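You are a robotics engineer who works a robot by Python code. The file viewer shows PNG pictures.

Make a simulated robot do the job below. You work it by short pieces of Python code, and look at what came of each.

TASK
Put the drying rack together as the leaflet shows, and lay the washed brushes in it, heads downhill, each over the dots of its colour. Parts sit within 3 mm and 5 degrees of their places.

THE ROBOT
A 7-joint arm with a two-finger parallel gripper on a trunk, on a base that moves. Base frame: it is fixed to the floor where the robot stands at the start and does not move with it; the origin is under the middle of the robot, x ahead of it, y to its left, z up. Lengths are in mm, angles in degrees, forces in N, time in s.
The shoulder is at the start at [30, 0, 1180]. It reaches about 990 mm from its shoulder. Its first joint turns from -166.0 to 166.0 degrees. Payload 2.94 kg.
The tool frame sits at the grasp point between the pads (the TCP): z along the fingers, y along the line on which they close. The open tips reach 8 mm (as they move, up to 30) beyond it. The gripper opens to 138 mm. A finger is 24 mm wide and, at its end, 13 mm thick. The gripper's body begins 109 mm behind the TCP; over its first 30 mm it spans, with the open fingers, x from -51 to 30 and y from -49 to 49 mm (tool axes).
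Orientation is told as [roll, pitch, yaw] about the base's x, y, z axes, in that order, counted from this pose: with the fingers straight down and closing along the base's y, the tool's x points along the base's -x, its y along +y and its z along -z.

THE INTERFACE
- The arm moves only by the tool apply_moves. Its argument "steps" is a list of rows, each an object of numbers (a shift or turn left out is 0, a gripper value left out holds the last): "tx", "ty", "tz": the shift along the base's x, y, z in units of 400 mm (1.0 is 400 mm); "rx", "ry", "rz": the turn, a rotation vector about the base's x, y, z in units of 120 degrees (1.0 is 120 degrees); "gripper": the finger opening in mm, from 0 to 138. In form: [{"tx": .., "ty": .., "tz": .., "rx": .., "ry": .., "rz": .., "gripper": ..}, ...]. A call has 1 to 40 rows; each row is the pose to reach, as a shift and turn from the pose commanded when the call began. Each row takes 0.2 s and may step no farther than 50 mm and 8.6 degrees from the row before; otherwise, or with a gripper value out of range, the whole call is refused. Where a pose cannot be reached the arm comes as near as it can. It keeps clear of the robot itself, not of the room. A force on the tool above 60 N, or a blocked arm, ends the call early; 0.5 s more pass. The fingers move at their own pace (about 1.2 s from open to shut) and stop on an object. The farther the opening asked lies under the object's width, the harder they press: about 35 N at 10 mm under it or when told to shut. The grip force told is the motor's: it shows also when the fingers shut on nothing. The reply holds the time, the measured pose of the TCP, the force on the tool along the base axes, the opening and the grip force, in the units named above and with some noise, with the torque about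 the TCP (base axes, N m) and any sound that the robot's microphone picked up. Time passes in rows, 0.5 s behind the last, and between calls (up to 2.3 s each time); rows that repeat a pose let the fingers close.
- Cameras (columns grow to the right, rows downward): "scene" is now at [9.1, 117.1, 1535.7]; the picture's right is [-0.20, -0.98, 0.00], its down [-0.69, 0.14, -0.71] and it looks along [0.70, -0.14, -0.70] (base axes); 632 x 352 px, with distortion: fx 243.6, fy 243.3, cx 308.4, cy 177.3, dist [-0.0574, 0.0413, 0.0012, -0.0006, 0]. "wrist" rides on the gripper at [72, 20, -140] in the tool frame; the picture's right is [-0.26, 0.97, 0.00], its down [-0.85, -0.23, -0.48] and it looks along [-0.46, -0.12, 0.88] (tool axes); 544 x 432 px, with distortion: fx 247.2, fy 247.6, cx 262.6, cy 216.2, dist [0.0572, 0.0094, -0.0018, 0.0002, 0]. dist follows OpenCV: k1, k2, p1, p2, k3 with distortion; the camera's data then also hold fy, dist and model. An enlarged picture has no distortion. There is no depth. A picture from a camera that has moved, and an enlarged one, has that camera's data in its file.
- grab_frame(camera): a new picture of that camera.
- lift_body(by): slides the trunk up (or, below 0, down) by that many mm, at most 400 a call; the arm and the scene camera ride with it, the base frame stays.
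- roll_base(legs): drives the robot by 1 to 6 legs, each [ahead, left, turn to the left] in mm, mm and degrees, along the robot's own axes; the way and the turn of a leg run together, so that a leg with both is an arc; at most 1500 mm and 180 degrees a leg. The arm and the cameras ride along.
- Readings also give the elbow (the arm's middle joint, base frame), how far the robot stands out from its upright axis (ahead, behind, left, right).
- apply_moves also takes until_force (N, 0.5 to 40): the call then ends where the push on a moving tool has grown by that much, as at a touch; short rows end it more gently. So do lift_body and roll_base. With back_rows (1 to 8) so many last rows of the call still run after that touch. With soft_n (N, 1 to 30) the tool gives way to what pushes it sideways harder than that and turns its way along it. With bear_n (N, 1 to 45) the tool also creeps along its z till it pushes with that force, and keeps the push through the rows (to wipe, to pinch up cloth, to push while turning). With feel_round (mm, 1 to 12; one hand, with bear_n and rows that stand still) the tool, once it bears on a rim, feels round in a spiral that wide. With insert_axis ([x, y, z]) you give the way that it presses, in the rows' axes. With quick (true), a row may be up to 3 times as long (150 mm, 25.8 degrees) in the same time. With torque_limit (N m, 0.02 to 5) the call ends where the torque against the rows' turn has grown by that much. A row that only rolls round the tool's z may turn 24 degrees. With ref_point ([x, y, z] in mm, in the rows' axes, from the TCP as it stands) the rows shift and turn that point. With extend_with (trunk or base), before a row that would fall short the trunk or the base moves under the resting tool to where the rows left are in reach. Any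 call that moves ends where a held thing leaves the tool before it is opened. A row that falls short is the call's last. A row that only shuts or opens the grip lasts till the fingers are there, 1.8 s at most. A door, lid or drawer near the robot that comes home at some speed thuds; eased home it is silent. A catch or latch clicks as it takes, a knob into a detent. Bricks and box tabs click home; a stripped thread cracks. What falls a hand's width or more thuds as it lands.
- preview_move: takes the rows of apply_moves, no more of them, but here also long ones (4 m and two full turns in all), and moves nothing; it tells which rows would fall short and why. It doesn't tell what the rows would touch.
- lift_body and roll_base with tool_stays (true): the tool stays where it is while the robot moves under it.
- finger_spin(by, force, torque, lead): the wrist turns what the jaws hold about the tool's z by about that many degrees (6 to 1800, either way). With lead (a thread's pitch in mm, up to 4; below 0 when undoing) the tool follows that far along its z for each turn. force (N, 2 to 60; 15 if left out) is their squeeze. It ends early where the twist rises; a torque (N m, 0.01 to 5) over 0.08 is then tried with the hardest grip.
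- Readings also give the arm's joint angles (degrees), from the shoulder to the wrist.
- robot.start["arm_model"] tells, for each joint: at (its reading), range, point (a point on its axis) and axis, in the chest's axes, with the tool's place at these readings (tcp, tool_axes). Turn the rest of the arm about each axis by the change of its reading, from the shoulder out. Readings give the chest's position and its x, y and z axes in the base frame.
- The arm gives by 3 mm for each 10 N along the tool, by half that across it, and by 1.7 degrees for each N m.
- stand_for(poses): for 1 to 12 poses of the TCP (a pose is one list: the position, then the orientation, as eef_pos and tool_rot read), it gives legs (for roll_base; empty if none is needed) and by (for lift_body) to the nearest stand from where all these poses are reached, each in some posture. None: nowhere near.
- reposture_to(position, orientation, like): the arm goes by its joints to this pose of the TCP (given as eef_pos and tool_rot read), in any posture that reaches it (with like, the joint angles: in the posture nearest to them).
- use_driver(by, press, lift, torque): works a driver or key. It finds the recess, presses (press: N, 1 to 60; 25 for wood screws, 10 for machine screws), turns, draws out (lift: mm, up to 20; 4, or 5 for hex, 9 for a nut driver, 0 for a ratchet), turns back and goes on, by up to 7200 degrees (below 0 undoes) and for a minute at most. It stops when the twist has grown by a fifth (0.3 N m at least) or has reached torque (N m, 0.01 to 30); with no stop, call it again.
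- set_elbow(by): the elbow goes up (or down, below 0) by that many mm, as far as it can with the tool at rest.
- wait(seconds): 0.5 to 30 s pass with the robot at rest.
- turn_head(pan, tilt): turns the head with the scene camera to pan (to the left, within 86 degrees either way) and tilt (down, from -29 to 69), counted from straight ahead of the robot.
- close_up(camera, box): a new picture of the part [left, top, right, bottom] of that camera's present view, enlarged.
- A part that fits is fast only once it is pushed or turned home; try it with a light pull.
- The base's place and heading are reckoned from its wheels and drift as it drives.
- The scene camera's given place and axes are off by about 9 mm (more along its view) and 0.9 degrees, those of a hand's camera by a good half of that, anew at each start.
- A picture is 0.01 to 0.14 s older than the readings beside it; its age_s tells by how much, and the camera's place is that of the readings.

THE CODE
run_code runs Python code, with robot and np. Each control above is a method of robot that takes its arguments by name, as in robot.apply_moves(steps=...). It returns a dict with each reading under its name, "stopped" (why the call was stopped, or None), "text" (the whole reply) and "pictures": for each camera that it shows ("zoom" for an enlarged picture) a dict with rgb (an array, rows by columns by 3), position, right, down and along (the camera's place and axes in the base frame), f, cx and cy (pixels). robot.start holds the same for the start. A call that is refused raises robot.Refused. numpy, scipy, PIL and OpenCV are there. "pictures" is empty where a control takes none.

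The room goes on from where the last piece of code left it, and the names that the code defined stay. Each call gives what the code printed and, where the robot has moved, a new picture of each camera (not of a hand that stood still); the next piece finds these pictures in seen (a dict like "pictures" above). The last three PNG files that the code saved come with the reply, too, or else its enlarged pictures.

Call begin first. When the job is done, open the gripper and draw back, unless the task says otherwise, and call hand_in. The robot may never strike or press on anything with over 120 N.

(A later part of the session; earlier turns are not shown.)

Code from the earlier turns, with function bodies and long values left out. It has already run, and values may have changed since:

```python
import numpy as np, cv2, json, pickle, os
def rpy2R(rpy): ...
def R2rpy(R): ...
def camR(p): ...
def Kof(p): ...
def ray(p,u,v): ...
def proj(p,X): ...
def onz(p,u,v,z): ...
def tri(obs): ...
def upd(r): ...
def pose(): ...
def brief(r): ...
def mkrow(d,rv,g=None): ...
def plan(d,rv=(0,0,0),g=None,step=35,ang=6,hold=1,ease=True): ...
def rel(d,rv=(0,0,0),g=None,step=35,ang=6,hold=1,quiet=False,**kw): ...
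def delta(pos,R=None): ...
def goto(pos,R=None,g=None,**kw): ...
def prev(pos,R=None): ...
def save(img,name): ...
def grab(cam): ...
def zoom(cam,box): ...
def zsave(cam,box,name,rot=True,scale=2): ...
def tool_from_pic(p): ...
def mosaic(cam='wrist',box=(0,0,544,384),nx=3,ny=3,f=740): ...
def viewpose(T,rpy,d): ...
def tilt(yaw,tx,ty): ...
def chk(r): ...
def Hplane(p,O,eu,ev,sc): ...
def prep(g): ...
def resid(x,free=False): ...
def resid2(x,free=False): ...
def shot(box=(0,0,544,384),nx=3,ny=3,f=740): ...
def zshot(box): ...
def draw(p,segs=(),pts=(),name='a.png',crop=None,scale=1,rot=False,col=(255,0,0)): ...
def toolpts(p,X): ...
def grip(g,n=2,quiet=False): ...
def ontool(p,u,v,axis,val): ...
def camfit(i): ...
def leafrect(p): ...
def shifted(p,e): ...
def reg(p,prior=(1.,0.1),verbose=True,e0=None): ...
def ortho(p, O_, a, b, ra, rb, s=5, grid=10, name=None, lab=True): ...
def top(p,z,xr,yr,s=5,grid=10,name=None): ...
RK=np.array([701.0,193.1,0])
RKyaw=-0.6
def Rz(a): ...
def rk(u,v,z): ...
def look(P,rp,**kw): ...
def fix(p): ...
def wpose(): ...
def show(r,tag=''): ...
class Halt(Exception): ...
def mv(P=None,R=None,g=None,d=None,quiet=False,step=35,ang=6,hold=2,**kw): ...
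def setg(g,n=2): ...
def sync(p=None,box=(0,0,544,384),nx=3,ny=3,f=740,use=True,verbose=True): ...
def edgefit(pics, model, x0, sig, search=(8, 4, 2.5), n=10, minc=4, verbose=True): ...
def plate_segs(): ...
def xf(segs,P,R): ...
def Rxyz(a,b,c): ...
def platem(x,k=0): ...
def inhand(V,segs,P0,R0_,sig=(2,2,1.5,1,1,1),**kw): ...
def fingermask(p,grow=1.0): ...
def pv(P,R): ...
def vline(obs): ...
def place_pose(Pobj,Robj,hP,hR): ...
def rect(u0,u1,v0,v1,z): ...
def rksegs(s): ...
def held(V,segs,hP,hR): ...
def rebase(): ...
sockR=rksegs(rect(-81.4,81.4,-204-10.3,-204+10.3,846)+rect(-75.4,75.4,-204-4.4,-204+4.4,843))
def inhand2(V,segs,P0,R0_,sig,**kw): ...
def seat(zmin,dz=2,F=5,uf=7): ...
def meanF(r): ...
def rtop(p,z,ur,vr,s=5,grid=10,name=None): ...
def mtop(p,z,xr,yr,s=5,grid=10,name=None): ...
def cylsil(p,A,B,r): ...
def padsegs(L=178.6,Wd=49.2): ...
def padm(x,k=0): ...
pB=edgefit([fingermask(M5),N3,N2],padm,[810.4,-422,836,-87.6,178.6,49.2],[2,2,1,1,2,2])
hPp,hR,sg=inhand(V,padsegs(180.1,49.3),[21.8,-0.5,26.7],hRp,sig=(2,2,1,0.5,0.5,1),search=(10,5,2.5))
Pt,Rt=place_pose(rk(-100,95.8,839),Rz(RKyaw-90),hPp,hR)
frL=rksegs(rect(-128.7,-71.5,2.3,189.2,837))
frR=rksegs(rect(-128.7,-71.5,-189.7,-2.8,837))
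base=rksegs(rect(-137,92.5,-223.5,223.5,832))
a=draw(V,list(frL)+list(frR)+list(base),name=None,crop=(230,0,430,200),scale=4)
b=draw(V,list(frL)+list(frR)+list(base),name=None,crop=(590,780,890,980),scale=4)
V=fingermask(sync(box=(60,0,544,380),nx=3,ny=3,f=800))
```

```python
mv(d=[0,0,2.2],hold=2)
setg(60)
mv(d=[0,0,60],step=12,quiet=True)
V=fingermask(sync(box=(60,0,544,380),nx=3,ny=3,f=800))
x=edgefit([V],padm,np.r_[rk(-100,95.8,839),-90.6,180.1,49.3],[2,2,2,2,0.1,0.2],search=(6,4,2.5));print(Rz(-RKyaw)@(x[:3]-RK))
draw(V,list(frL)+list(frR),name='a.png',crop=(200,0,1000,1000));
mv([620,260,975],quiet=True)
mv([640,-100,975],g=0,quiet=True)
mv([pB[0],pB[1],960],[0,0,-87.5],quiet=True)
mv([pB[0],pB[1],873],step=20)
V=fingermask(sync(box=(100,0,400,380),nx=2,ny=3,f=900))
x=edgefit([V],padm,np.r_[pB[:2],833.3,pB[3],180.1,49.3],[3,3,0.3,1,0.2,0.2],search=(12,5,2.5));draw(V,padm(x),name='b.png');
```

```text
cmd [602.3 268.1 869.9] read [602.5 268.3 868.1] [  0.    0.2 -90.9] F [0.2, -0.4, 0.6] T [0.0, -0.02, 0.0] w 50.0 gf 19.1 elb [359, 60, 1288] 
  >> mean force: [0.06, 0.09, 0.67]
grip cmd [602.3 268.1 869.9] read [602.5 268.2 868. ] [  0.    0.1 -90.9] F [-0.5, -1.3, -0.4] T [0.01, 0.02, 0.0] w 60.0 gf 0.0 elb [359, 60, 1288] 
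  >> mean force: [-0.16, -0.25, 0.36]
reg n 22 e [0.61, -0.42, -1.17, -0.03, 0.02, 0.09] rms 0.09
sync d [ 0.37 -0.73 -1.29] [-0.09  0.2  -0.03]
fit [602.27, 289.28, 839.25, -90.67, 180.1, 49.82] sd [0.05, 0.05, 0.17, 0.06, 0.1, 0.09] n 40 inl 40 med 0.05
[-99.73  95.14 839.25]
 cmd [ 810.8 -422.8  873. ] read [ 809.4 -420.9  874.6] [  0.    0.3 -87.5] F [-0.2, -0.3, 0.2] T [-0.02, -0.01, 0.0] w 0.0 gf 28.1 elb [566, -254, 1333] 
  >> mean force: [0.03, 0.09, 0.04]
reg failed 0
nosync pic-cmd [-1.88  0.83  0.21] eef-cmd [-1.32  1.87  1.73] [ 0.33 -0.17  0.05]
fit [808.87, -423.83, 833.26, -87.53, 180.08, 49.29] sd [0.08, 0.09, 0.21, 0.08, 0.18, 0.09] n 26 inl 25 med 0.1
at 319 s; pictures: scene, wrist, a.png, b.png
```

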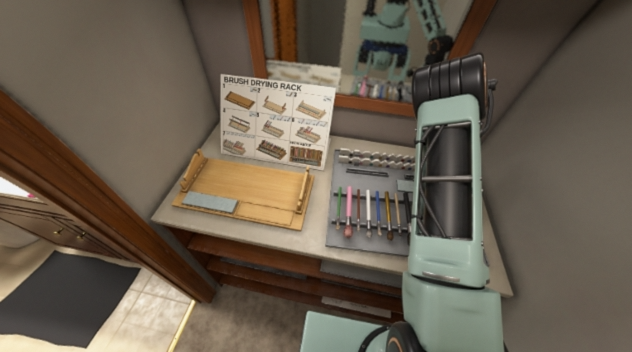

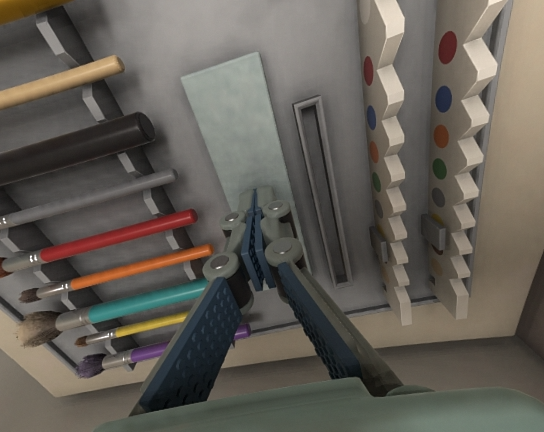

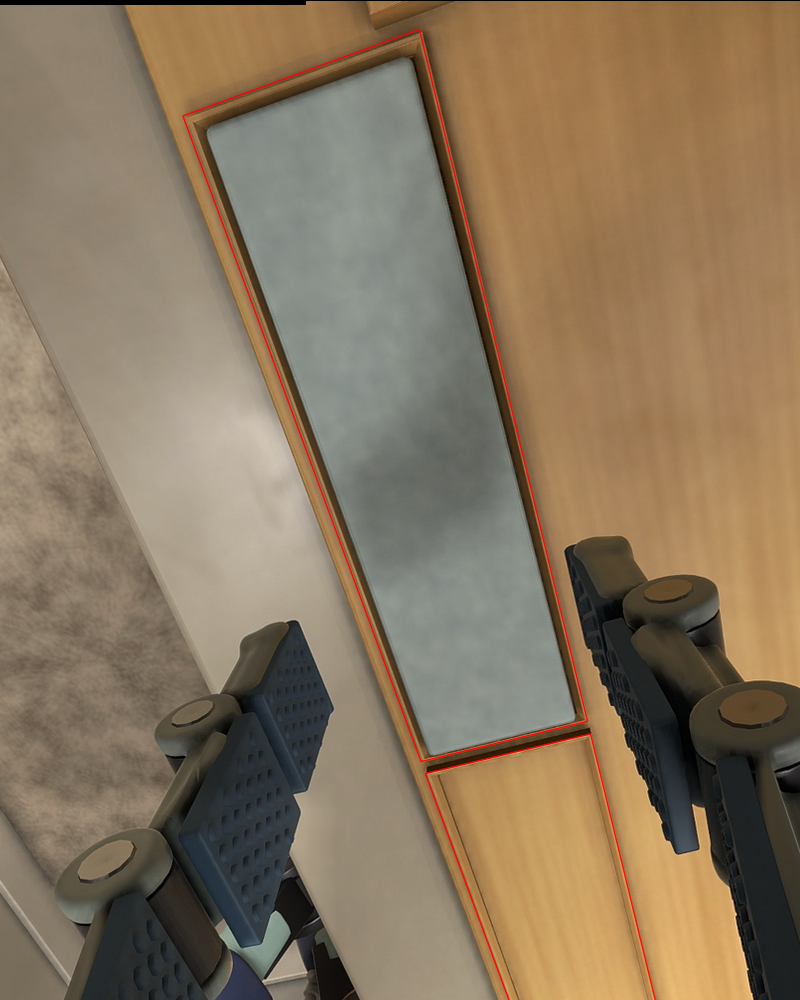

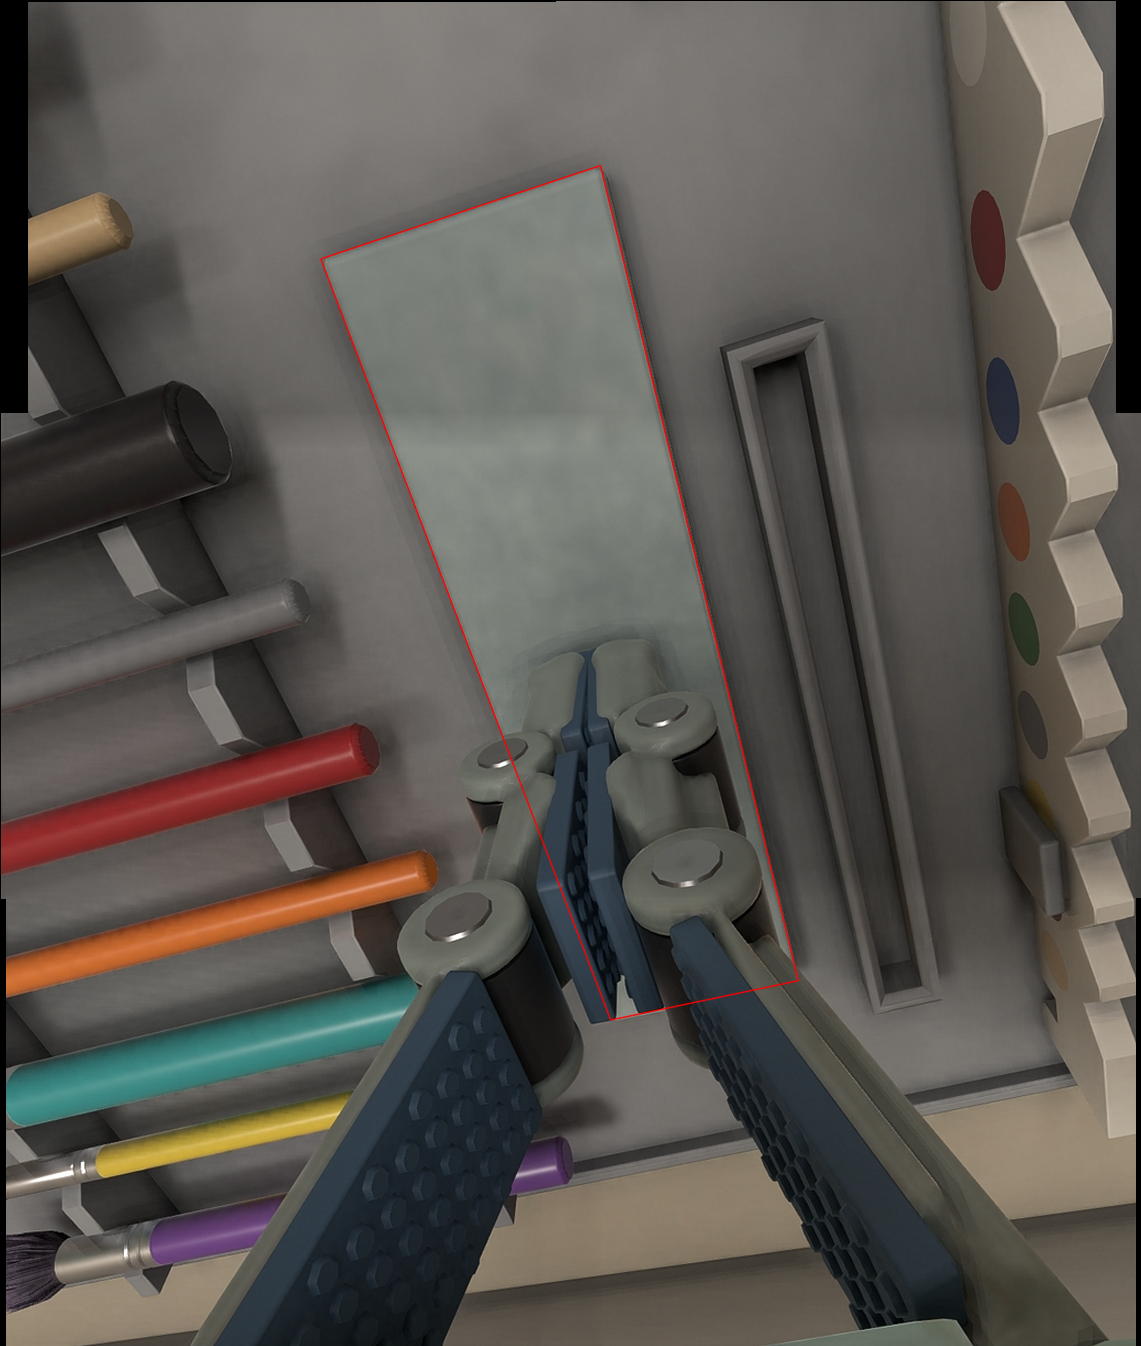

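```python
pB=x.copy();mxB=Rz(pB[3]+90)@np.array([1.,0,0])
mv(np.r_[pB[:2],869],quiet=True,step=3)
r=seat(858,dz=1.5,F=1.8,uf=5)
r=mv(d=-2.8*mxB+[0,0,-0.3],step=1)
r=mv(d=[0,0,28],step=8,quiet=True)
setg(53.5)
V=fingermask(sync(box=(100,0,400,380),nx=2,ny=3,f=900))
pB=edgefit([V],padm,np.r_[pB[:2]-2*mxB[:2],833.3,pB[3],180.1,49.3],[3,2,0.2,2,0.2,0.2],search=(14,5,2.5))
print(V['Rt'].T@(pB[:3]-V['tcp']))
Rg=rpy2R([0,0,pB[3]]);alB=Rz(pB[3])@np.array([1.,0,0])
Pg=pB[:3]-16*alB+0.6*mxB
mv(np.r_[Pg[:2],872],Rg,step=6)
V=fingermask(sync(box=(0,0,400,380),nx=3,ny=3,f=800))
pB=edgefit([V],padm,pB,[3,2,0.5,2,0.1,0.2],search=(10,5,2.5));draw(V,padm(pB),name='a.png');
print(V['Rt'].T@(pB[:3]-V['tcp']))
```

```text
z 867.5 read [ 809.  -423.8  868. ] [  0.    0.3 -87.5] F [-0.25  0.21  0.12] T [-0.01, 0.02, 0.02] 
z 866.0 read [ 808.6 -424.   866.8] [  0.    0.3 -87.5] F [-0.18  0.05 -0.08] T [0.02, 0.03, -0.02] 
z 864.5 read [ 809.1 -423.6  865.1] [  0.    0.3 -87.5] F [-0.25  0.14 -0.02] T [-0.02, -0.02, 0.0] 
z 863.0 read [ 809.1 -423.6  864.9] [  0.    0.2 -87.5] F [-0.28  0.5   4.03] T [-0.03, 0.01, 0.0] 
 cmd [ 806.1 -423.9  862.7] read [ 807.1 -423.7  864.3] [  0.2   0.2 -87.5] F [0.4, 0.9, 4.1] T [-0.02, 0.01, 0.02] w 0.0 gf 29.0 elb [564, -257, 1331] 
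  >> mean force: [1.12, -0.24, 3.29]
grip cmd [ 806.1 -423.9  890.7] read [ 805.4 -424.6  890.9] [  0.    0.3 -87.5] F [-0.1, -0.1, -0.2] T [-0.04, 0.02, 0.01] w 53.6 gf 0.1 elb [558, -251, 1346] 
  >> mean force: [-0.04, 0.16, 0.22]
reg failed 0
nosync pic-cmd [-0.3  -0.73 -0.16] eef-cmd [-0.64 -0.63  0.23] [-0.03 -0.08 -0.07]
fit [807.2, -422.73, 833.39, -87.61, 180.38, 49.26] sd [0.06, 0.11, 0.26, 0.07, 0.26, 0.1] n 38 inl 36 med 0.11
[ 1.33  1.24 57.34]
 cmd [ 807.1 -406.7  872. ] read [ 808.2 -406.3  873.3] [ -0.6   0.2 -87.5] F [-0.5, 0.5, 0.1] T [0.0, -0.02, -0.01] w 53.6 gf 0.0 elb [564, -243, 1334] 
  >> mean force: [0.19, 0.04, -0.26]
reg failed 0
nosync pic-cmd [ 1.39 -0.07  0.11] eef-cmd [0.92 0.24 1.42] [0.2  0.31 0.07]
fit [806.82, -423.76, 834.25, -87.63, 180.39, 49.26] sd [0.06, 0.06, 0.13, 0.07, 0.1, 0.09] n 40 inl 37 med 0.11
[-17.18  -1.61  38.21]
at 333 s; pictures: scene, wrist, a.png
```

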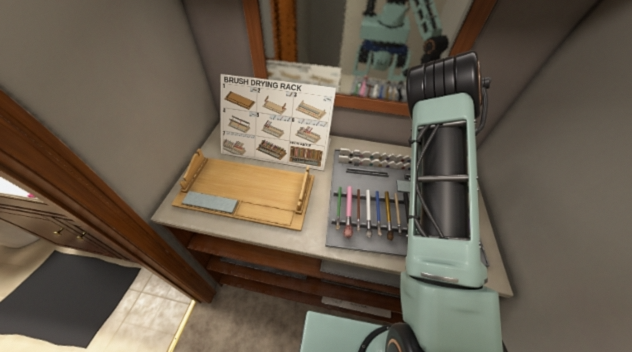

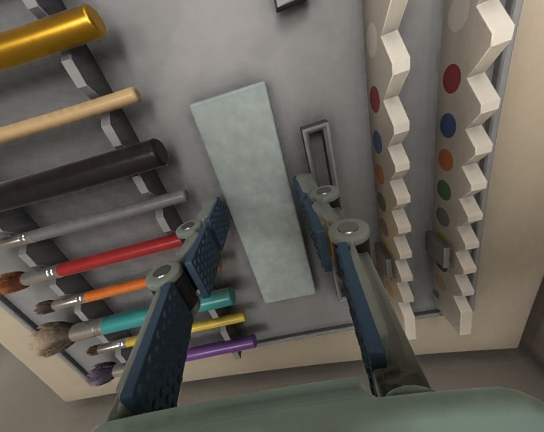

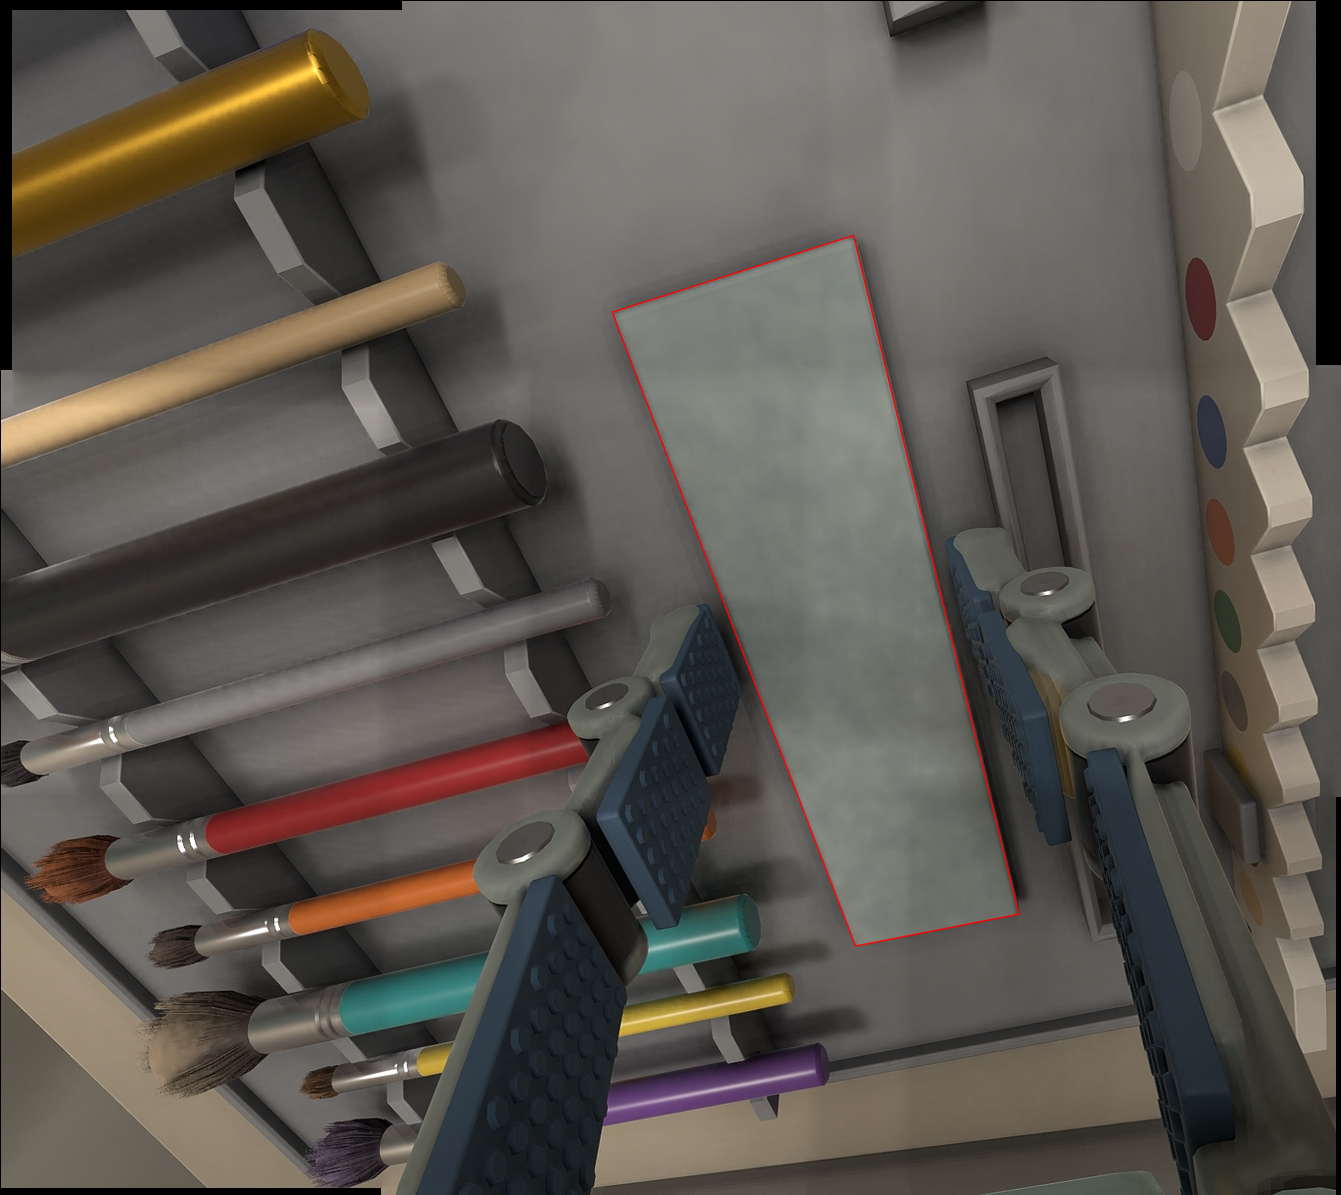

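```python
Pg=pB[:3]-26*alB+0.8*mxB;Pg[2]=pB[2]+27.2
mv(np.r_[Pg[:2],870],Rg,step=4,quiet=True)
V=fingermask(sync(box=(100,0,400,380),nx=2,ny=3,f=900))
pB=edgefit([V],padm,pB,[3,2,1,2,0.1,0.2],search=(10,5,2.5));print(V['Rt'].T@(pB[:3]-V['tcp']))
Pg=pB[:3]-26*alB+0.8*mxB;Pg[2]=pB[2]+27.0
r=mv(Pg,Rg,step=1.5,until_force=4)
V=fingermask(sync(box=(0,0,400,380),nx=3,ny=3,f=800))
pB=edgefit([V],padm,pB,[3,2,1,2,0.1,0.2],search=(10,5,2.5));draw(V,padm(pB),name='a.png');
print(V['Rt'].T@(pB[:3]-V['tcp']))
```

```text
reg failed 0
nosync pic-cmd [ 1.02 -0.98 -0.56] eef-cmd [ 0.7  -0.22 -0.67] [-0.18 -0.26  0.12]
fit [807.1, -423.51, 833.96, -87.55, 180.38, 49.25] sd [0.06, 0.07, 0.12, 0.07, 0.1, 0.09] n 40 inl 36 med 0.12
[-25.21  -1.29  35.71]
 cmd [ 806.8 -397.5  861. ] read [ 806.4 -397.1  861.8] [  0.   -0.2 -87.6] F [0.1, -0.4, -0.6] T [-0.02, 0.0, -0.01] w 53.6 gf 0.1 elb [564, -235, 1335] 
  >> mean force: [-0.31, -0.05, 0.11]
reg failed 0
nosync pic-cmd [ 0.04 -0.16  0.72] eef-cmd [-0.47  0.43  0.87] [-0.28 -0.24  0.08]
fit [807.37, -423.68, 834.65, -87.63, 180.39, 49.18] sd [0.07, 0.07, 0.13, 0.08, 0.1, 0.1] n 38 inl 34 med 0.12
[-26.14  -0.54  26.98]
at 337 s; pictures: scene, wrist, a.png
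```

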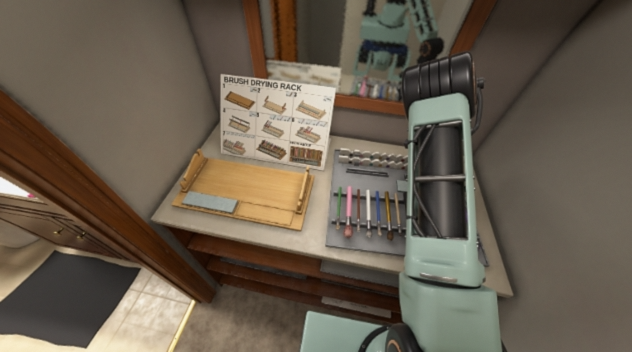

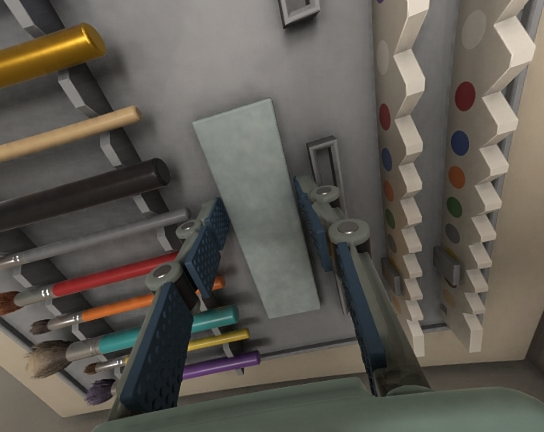

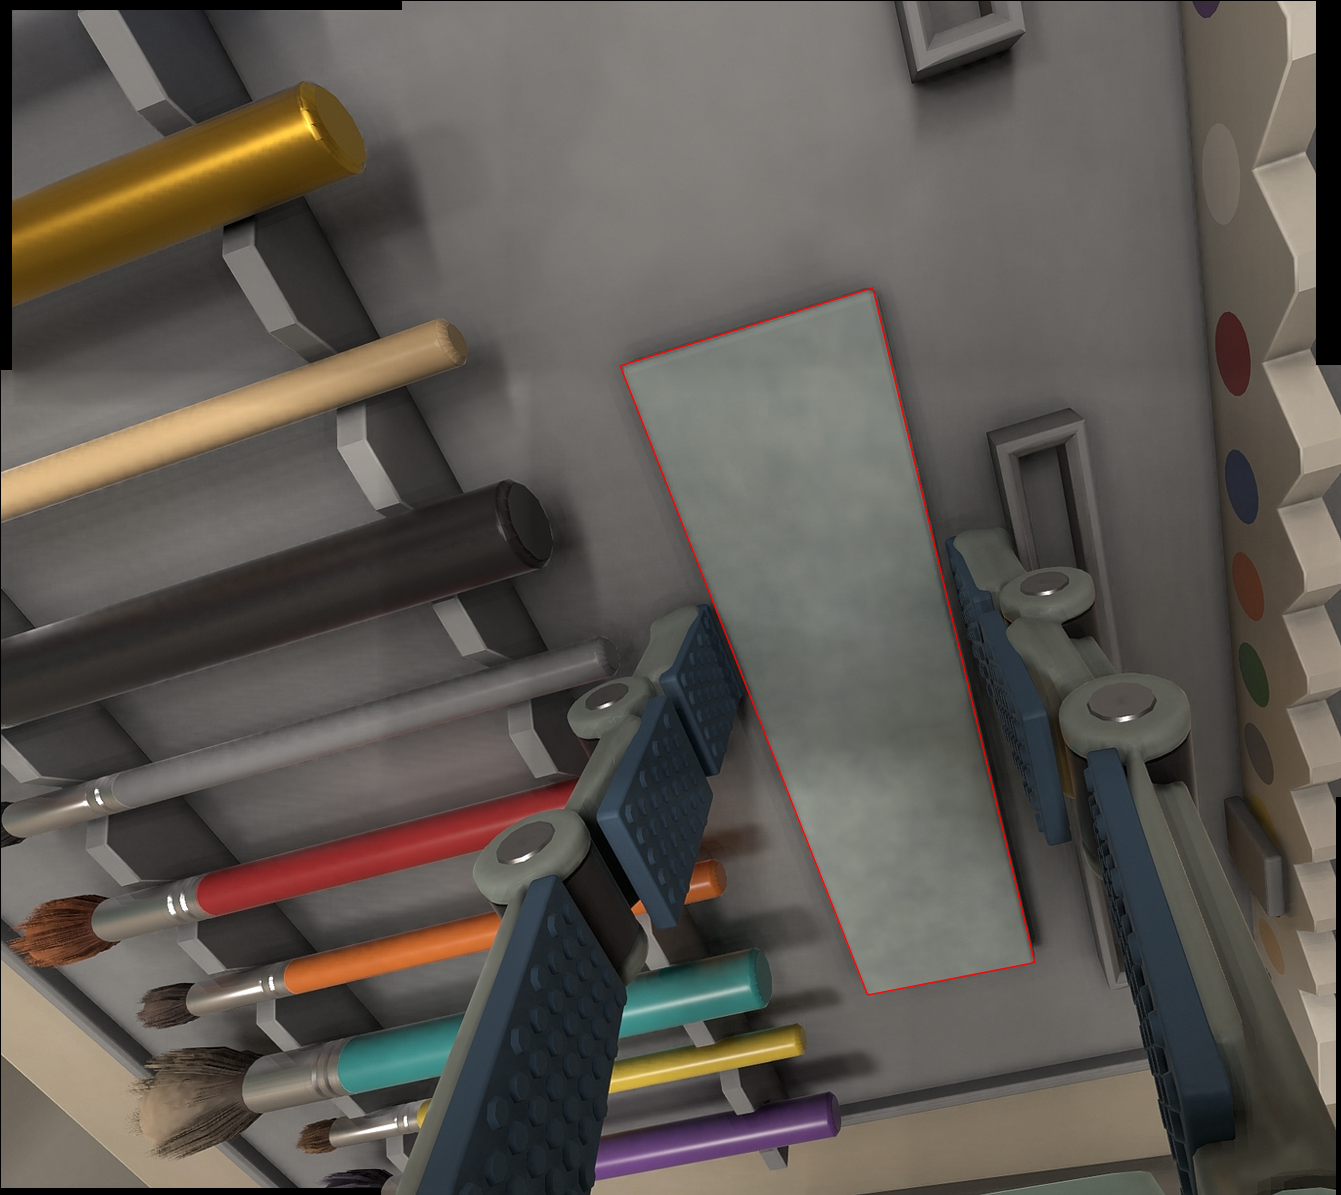

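```python
setg(43,3)
Vp=fingermask(sync(box=(100,0,400,380),nx=2,ny=3,f=900));hRp=Vp['Rt'].T@Rz(pB[3])
mv(d=[0,0,12],step=3,quiet=True)
mv(d=[0,0,95],step=20,quiet=True)
V=fingermask(sync(box=(100,0,400,380),nx=2,ny=3,f=900))
hPp,hR,sg=inhand(V,padsegs(180.3,49.3),[-26.1,-0.7,27],hRp,sig=(2,2,1,0.5,0.5,1),search=(10,5,2.5))
Pt,Rt=place_pose(rk(-100,-96.2,839),Rz(RKyaw-90),hPp,hR);print(Pt,R2rpy(Rt))
mv([640,-150,975],Rt,quiet=True)
mv(Pt+[0,0,100],Rt,quiet=True)
mv(Pt+[0,0,14],Rt,step=15)
V=fingermask(sync(box=(60,0,544,380),nx=3,ny=3,f=800))
draw(V,list(frL)+list(frR)+list(sockR)+list(held(V,padsegs(180.1,49.3),hPp,hR)),name='a.png');
```

```text
grip cmd [ 806.7 -397.4  861.5] read [ 806.4 -396.9  862.2] [ -0.4   0.2 -87.9] F [-0.2, 0.6, 2.1] T [0.02, 0.06, 0.0] w 50.0 gf 20.0 elb [564, -240, 1333] 
  >> mean force: [0.38, 0.1, 1.64]
reg failed 0
nosync pic-cmd [ 0.07  0.77 -1.15] eef-cmd [-0.32  0.53  0.73] [ 0.45  0.48 -0.5 ]
reg failed 0
nosync pic-cmd [ 0.66 -0.93 -1.36] eef-cmd [ 0.07  1.1  -1.23] [-0.05 -0.03  0.17]
fit [-26.75, -0.44, 27.15, 0.02, -0.03, -0.1] sd [0.04, 0.08, 0.22, 0.28, 0.13, 0.06] n 35 inl 31 med 0.07
[601.05 124.59 866.24] [ -0.22   0.21 -91.1 ]
 cmd [601.  124.6 880.2] read [600.6 124.2 879.9] [ -0.3   0.3 -90.9] F [0.4, -0.6, -0.6] T [0.06, 0.02, -0.01] w 50.0 gf 20.0 elb [358, 16, 1380] 
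  >> mean force: [-0.02, -0.07, -0.71]
reg failed 0
nosync pic-cmd [ 1.27 -0.6  -0.49] eef-cmd [-0.41 -0.3  -0.02] [-0.01 -0.18  0.15]
at 350 s; pictures: scene, wrist, a.png
```

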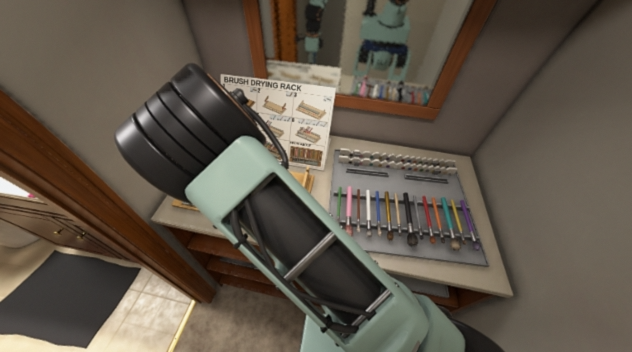

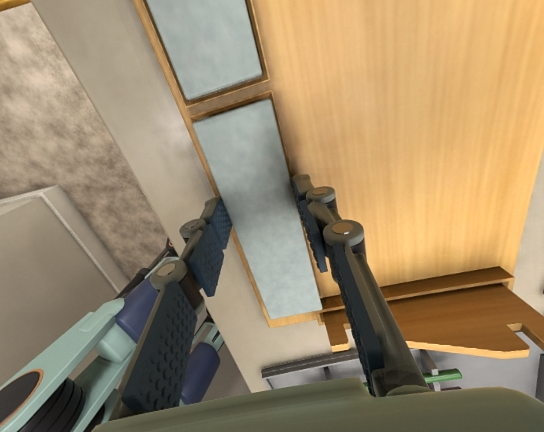

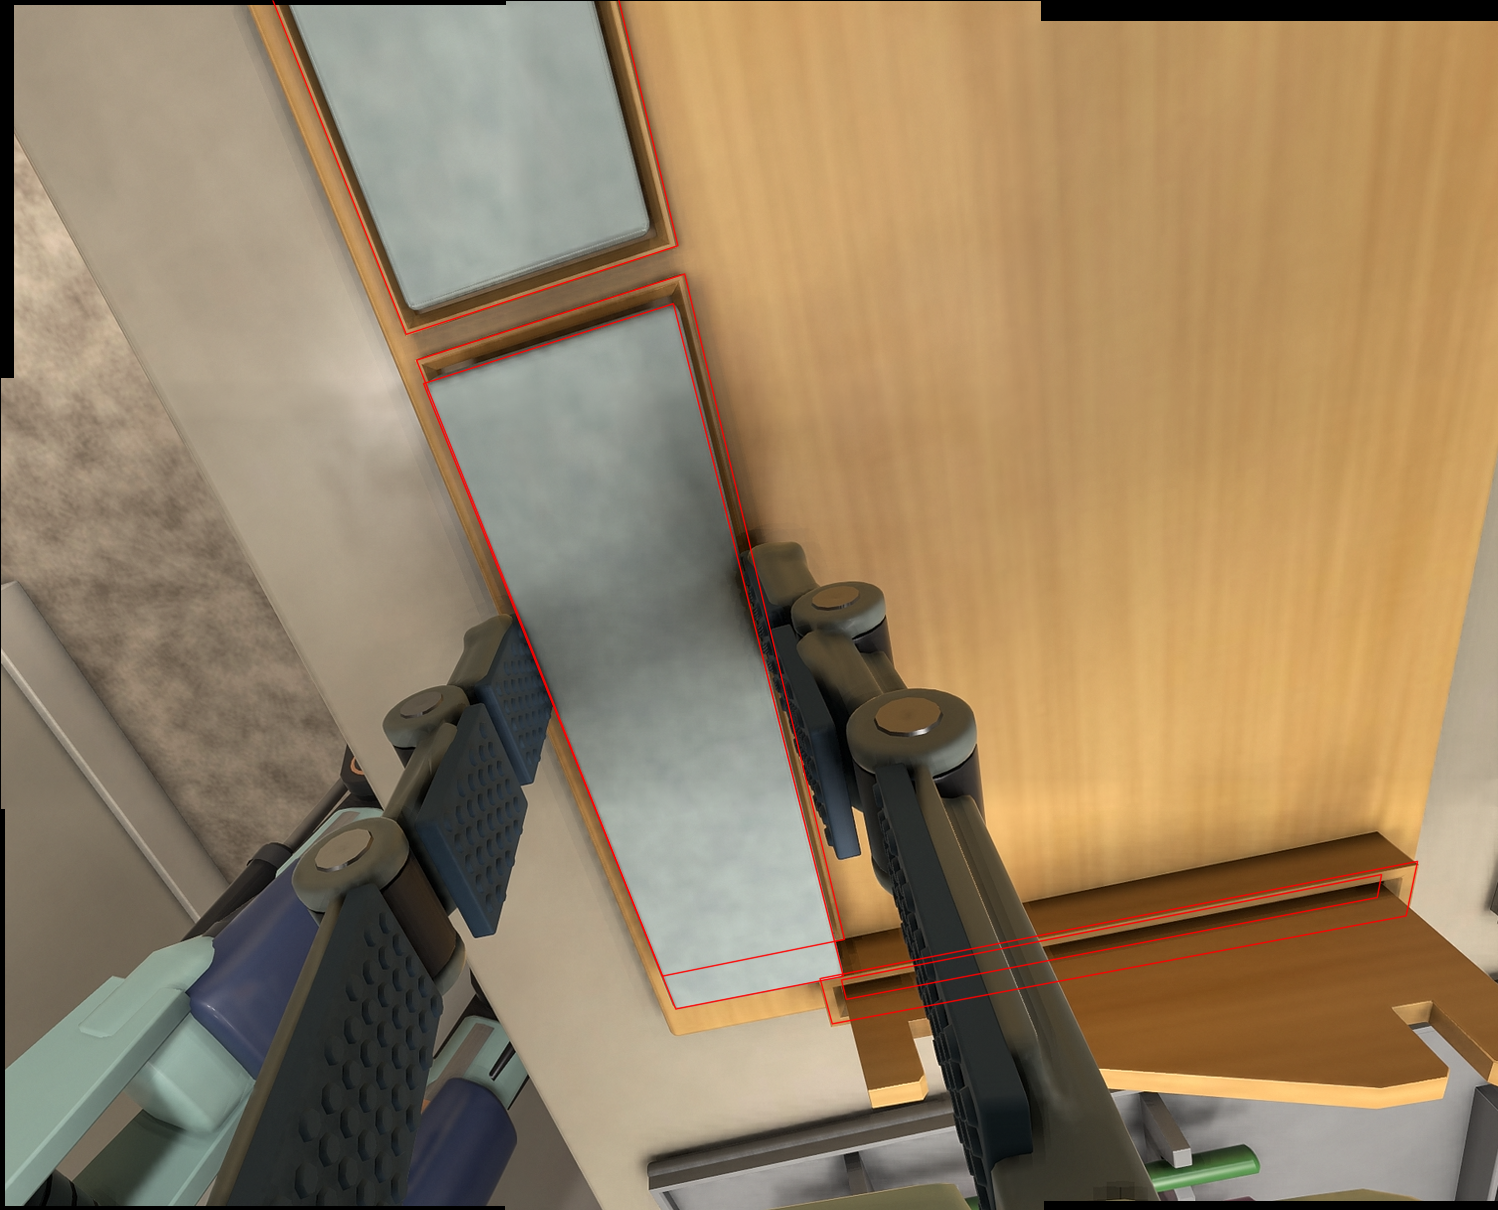

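```python
mv(Pt+[0,0,6],Rt,step=3,quiet=True)
r=seat(Pt[2]-2,dz=1.5,F=1.2,uf=5)
mv(d=[0,0,1.2],hold=2,quiet=True)
setg(60)
mv(d=[0,0,60],step=12,quiet=True)
mv([660,190,1000],[0,0,15],g=138,quiet=True)
V=fingermask(sync())
for v in (95.8,-96.2):
    x=edgefit([V],padm,np.r_[rk(-100,v,839),-90.6,180.1,49.8],[2,2,2,2,0.1,0.2],search=(6,4,2.5));print(Rz(-RKyaw)@(x[:3]-RK))
save(V['rgb'],'a.png')
```

```text
z 870.7 read [600.4 124.8 870.4] [ -0.3   0.3 -91. ] F [-0.17  0.35 -0.43] T [0.03, -0.02, 0.02] 
z 869.2 read [599.1 124.9 870. ] [ -0.3   0.3 -91. ] F [ 0.13 -0.16 -0.7 ] T [0.0, 0.0, 0.01] 
z 867.7 read [599.  124.9 869.6] [ -0.2   0.3 -91. ] F [-0.59 -0.4   1.58] T [-0.01, -0.07, 0.02] 
grip cmd [601.  124.6 868.9] read [599.  124.8 869.6] [ -0.3   0.2 -91.4] F [0.3, 0.3, -0.1] T [0.01, -0.02, -0.02] w 60.0 gf 0.1 elb [363, 17, 1374] 
  >> mean force: [-0.07, 0.33, 0.03]
reg n 169 e [0.18, -0.17, 1.41, 0.03, 0.1, 0.03] rms 0.05
sync d [-0.58  1.49  1.16] [-0.23  0.05  0.01]
fit [601.93, 290.32, 839.8, -90.61, 180.11, 49.74] sd [0.05, 0.1, 0.25, 0.07, 0.1, 0.1] n 40 inl 40 med 0.06
[-100.08   96.18  839.8 ]
fit [599.77, 98.08, 839.88, -90.8, 180.11, 49.72] sd [0.06, 0.11, 0.26, 0.07, 0.1, 0.11] n 40 inl 40 med 0.11
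[-100.23  -96.08  839.88]
at 364 s; pictures: scene, wrist, a.png
```

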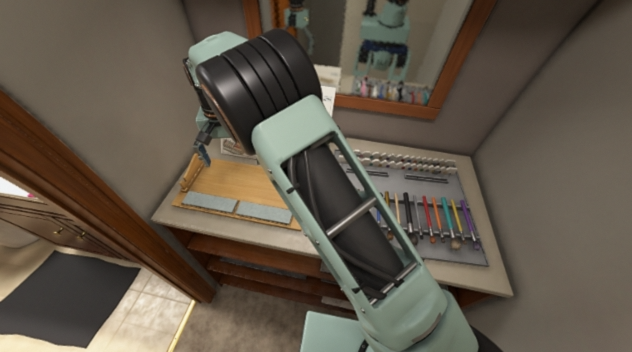

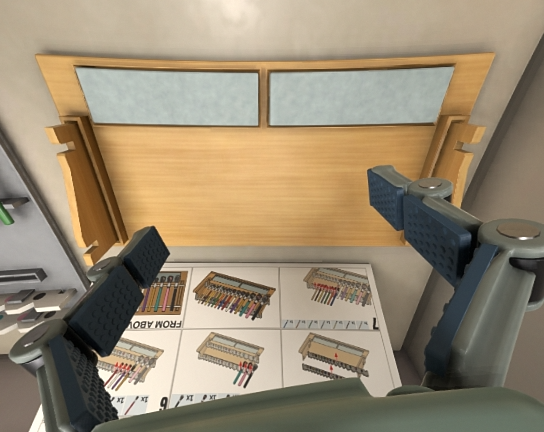

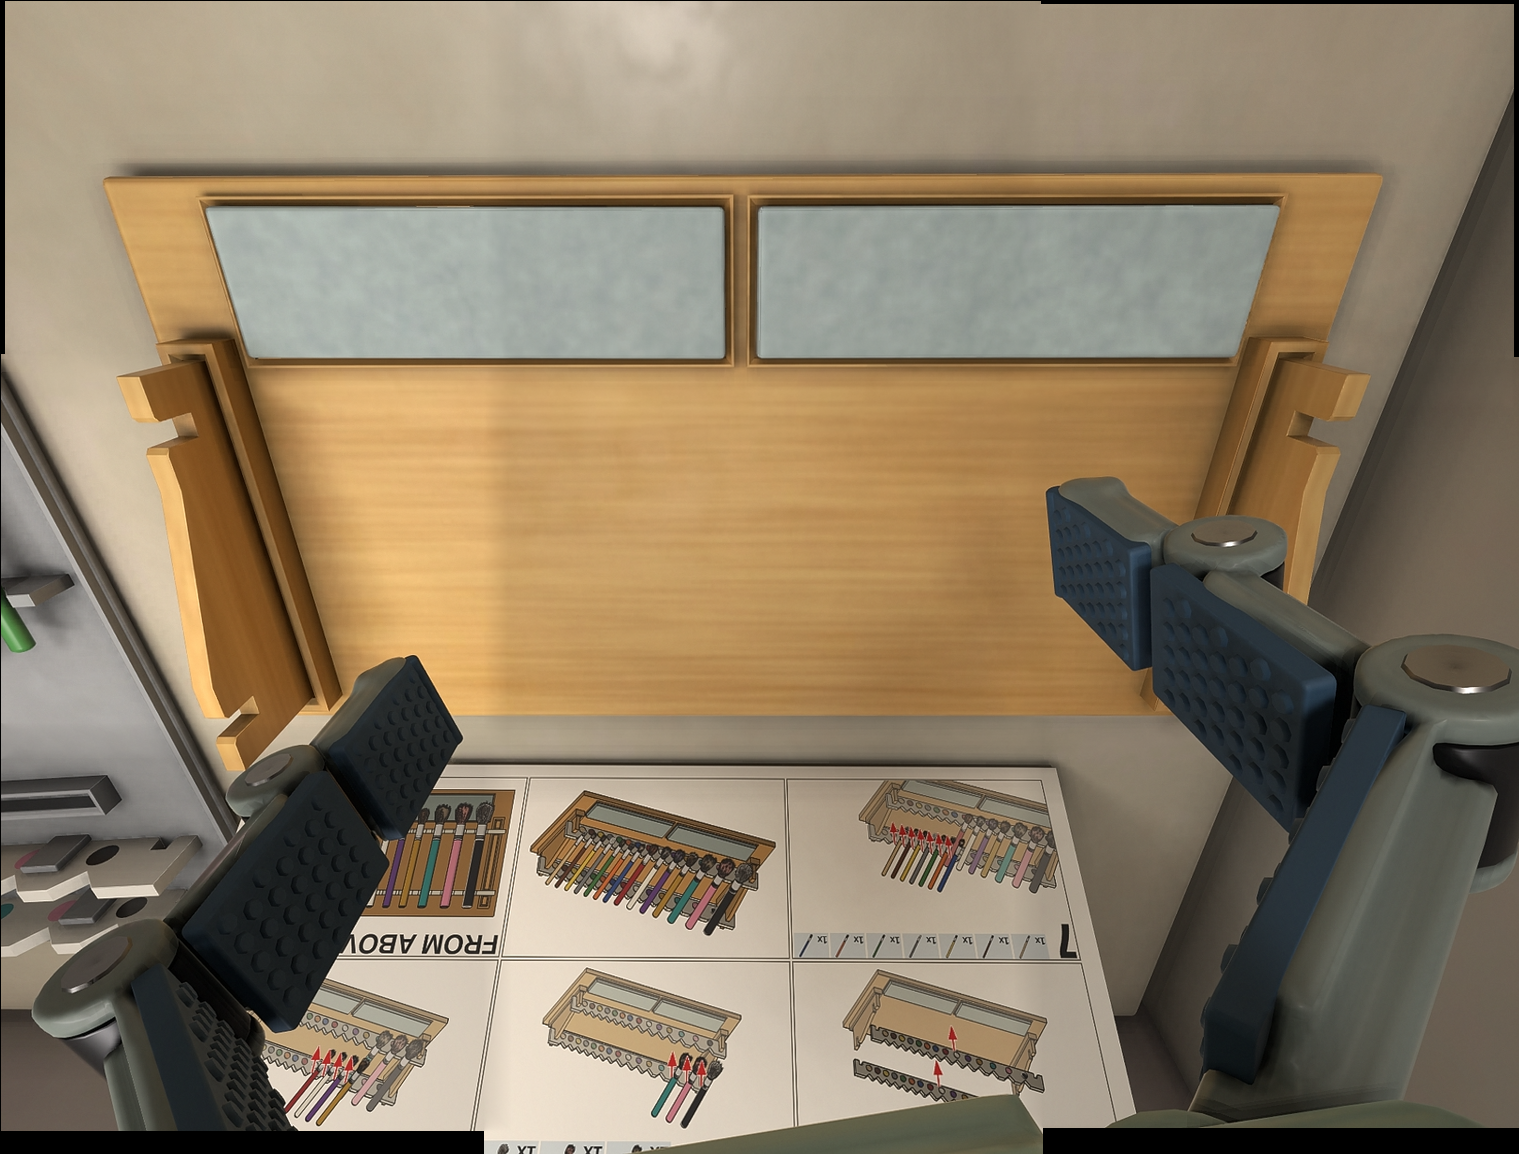

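```python
mv([760,-100,1020],[0,0,15],quiet=True)
mv([850,-200,960],[0,-12,18.4],quiet=True);Q1=fingermask(sync())
mv([850,-320,990],[0,-20,18.4],quiet=True);Q2=fingermask(sync())
mv([865,-455,960],[0,-12,18.4]);Q3=fingermask(sync())
save(Q1['rgb'],'a.png');save(Q2['rgb'],'b.png');save(Q3['rgb'],'c.png')
```

```text
reg n 46 e [0.22, -0.05, 2.17, -0.02, 0.09, 0.03] rms 0.06
sync d [0.25 3.   0.23] [ 0.09 -0.03 -0.27]
reg failed 6
nosync pic-cmd [-1.41 -0.95  1.32] eef-cmd [-1.28 -2.77  1.53] [ 0.02 -0.1   0.46]
 cmd [ 865. -455.  960.] read [ 866.1 -457.7  959. ] [ -0.  -12.4  18.1] F [0.4, -0.6, -0.7] T [-0.02, -0.01, 0.01] w 138.1 gf 0.1 elb [525, -342, 1386] 
  >> mean force: [0.45, -0.12, -0.26]
reg failed 0
nosync pic-cmd [ 1.31 -2.16 -0.74] eef-cmd [ 1.41 -2.91 -0.88] [ 0.12  0.16 -0.2 ]
at 373 s; pictures: scene, wrist, a.png, b.png, c.png
```

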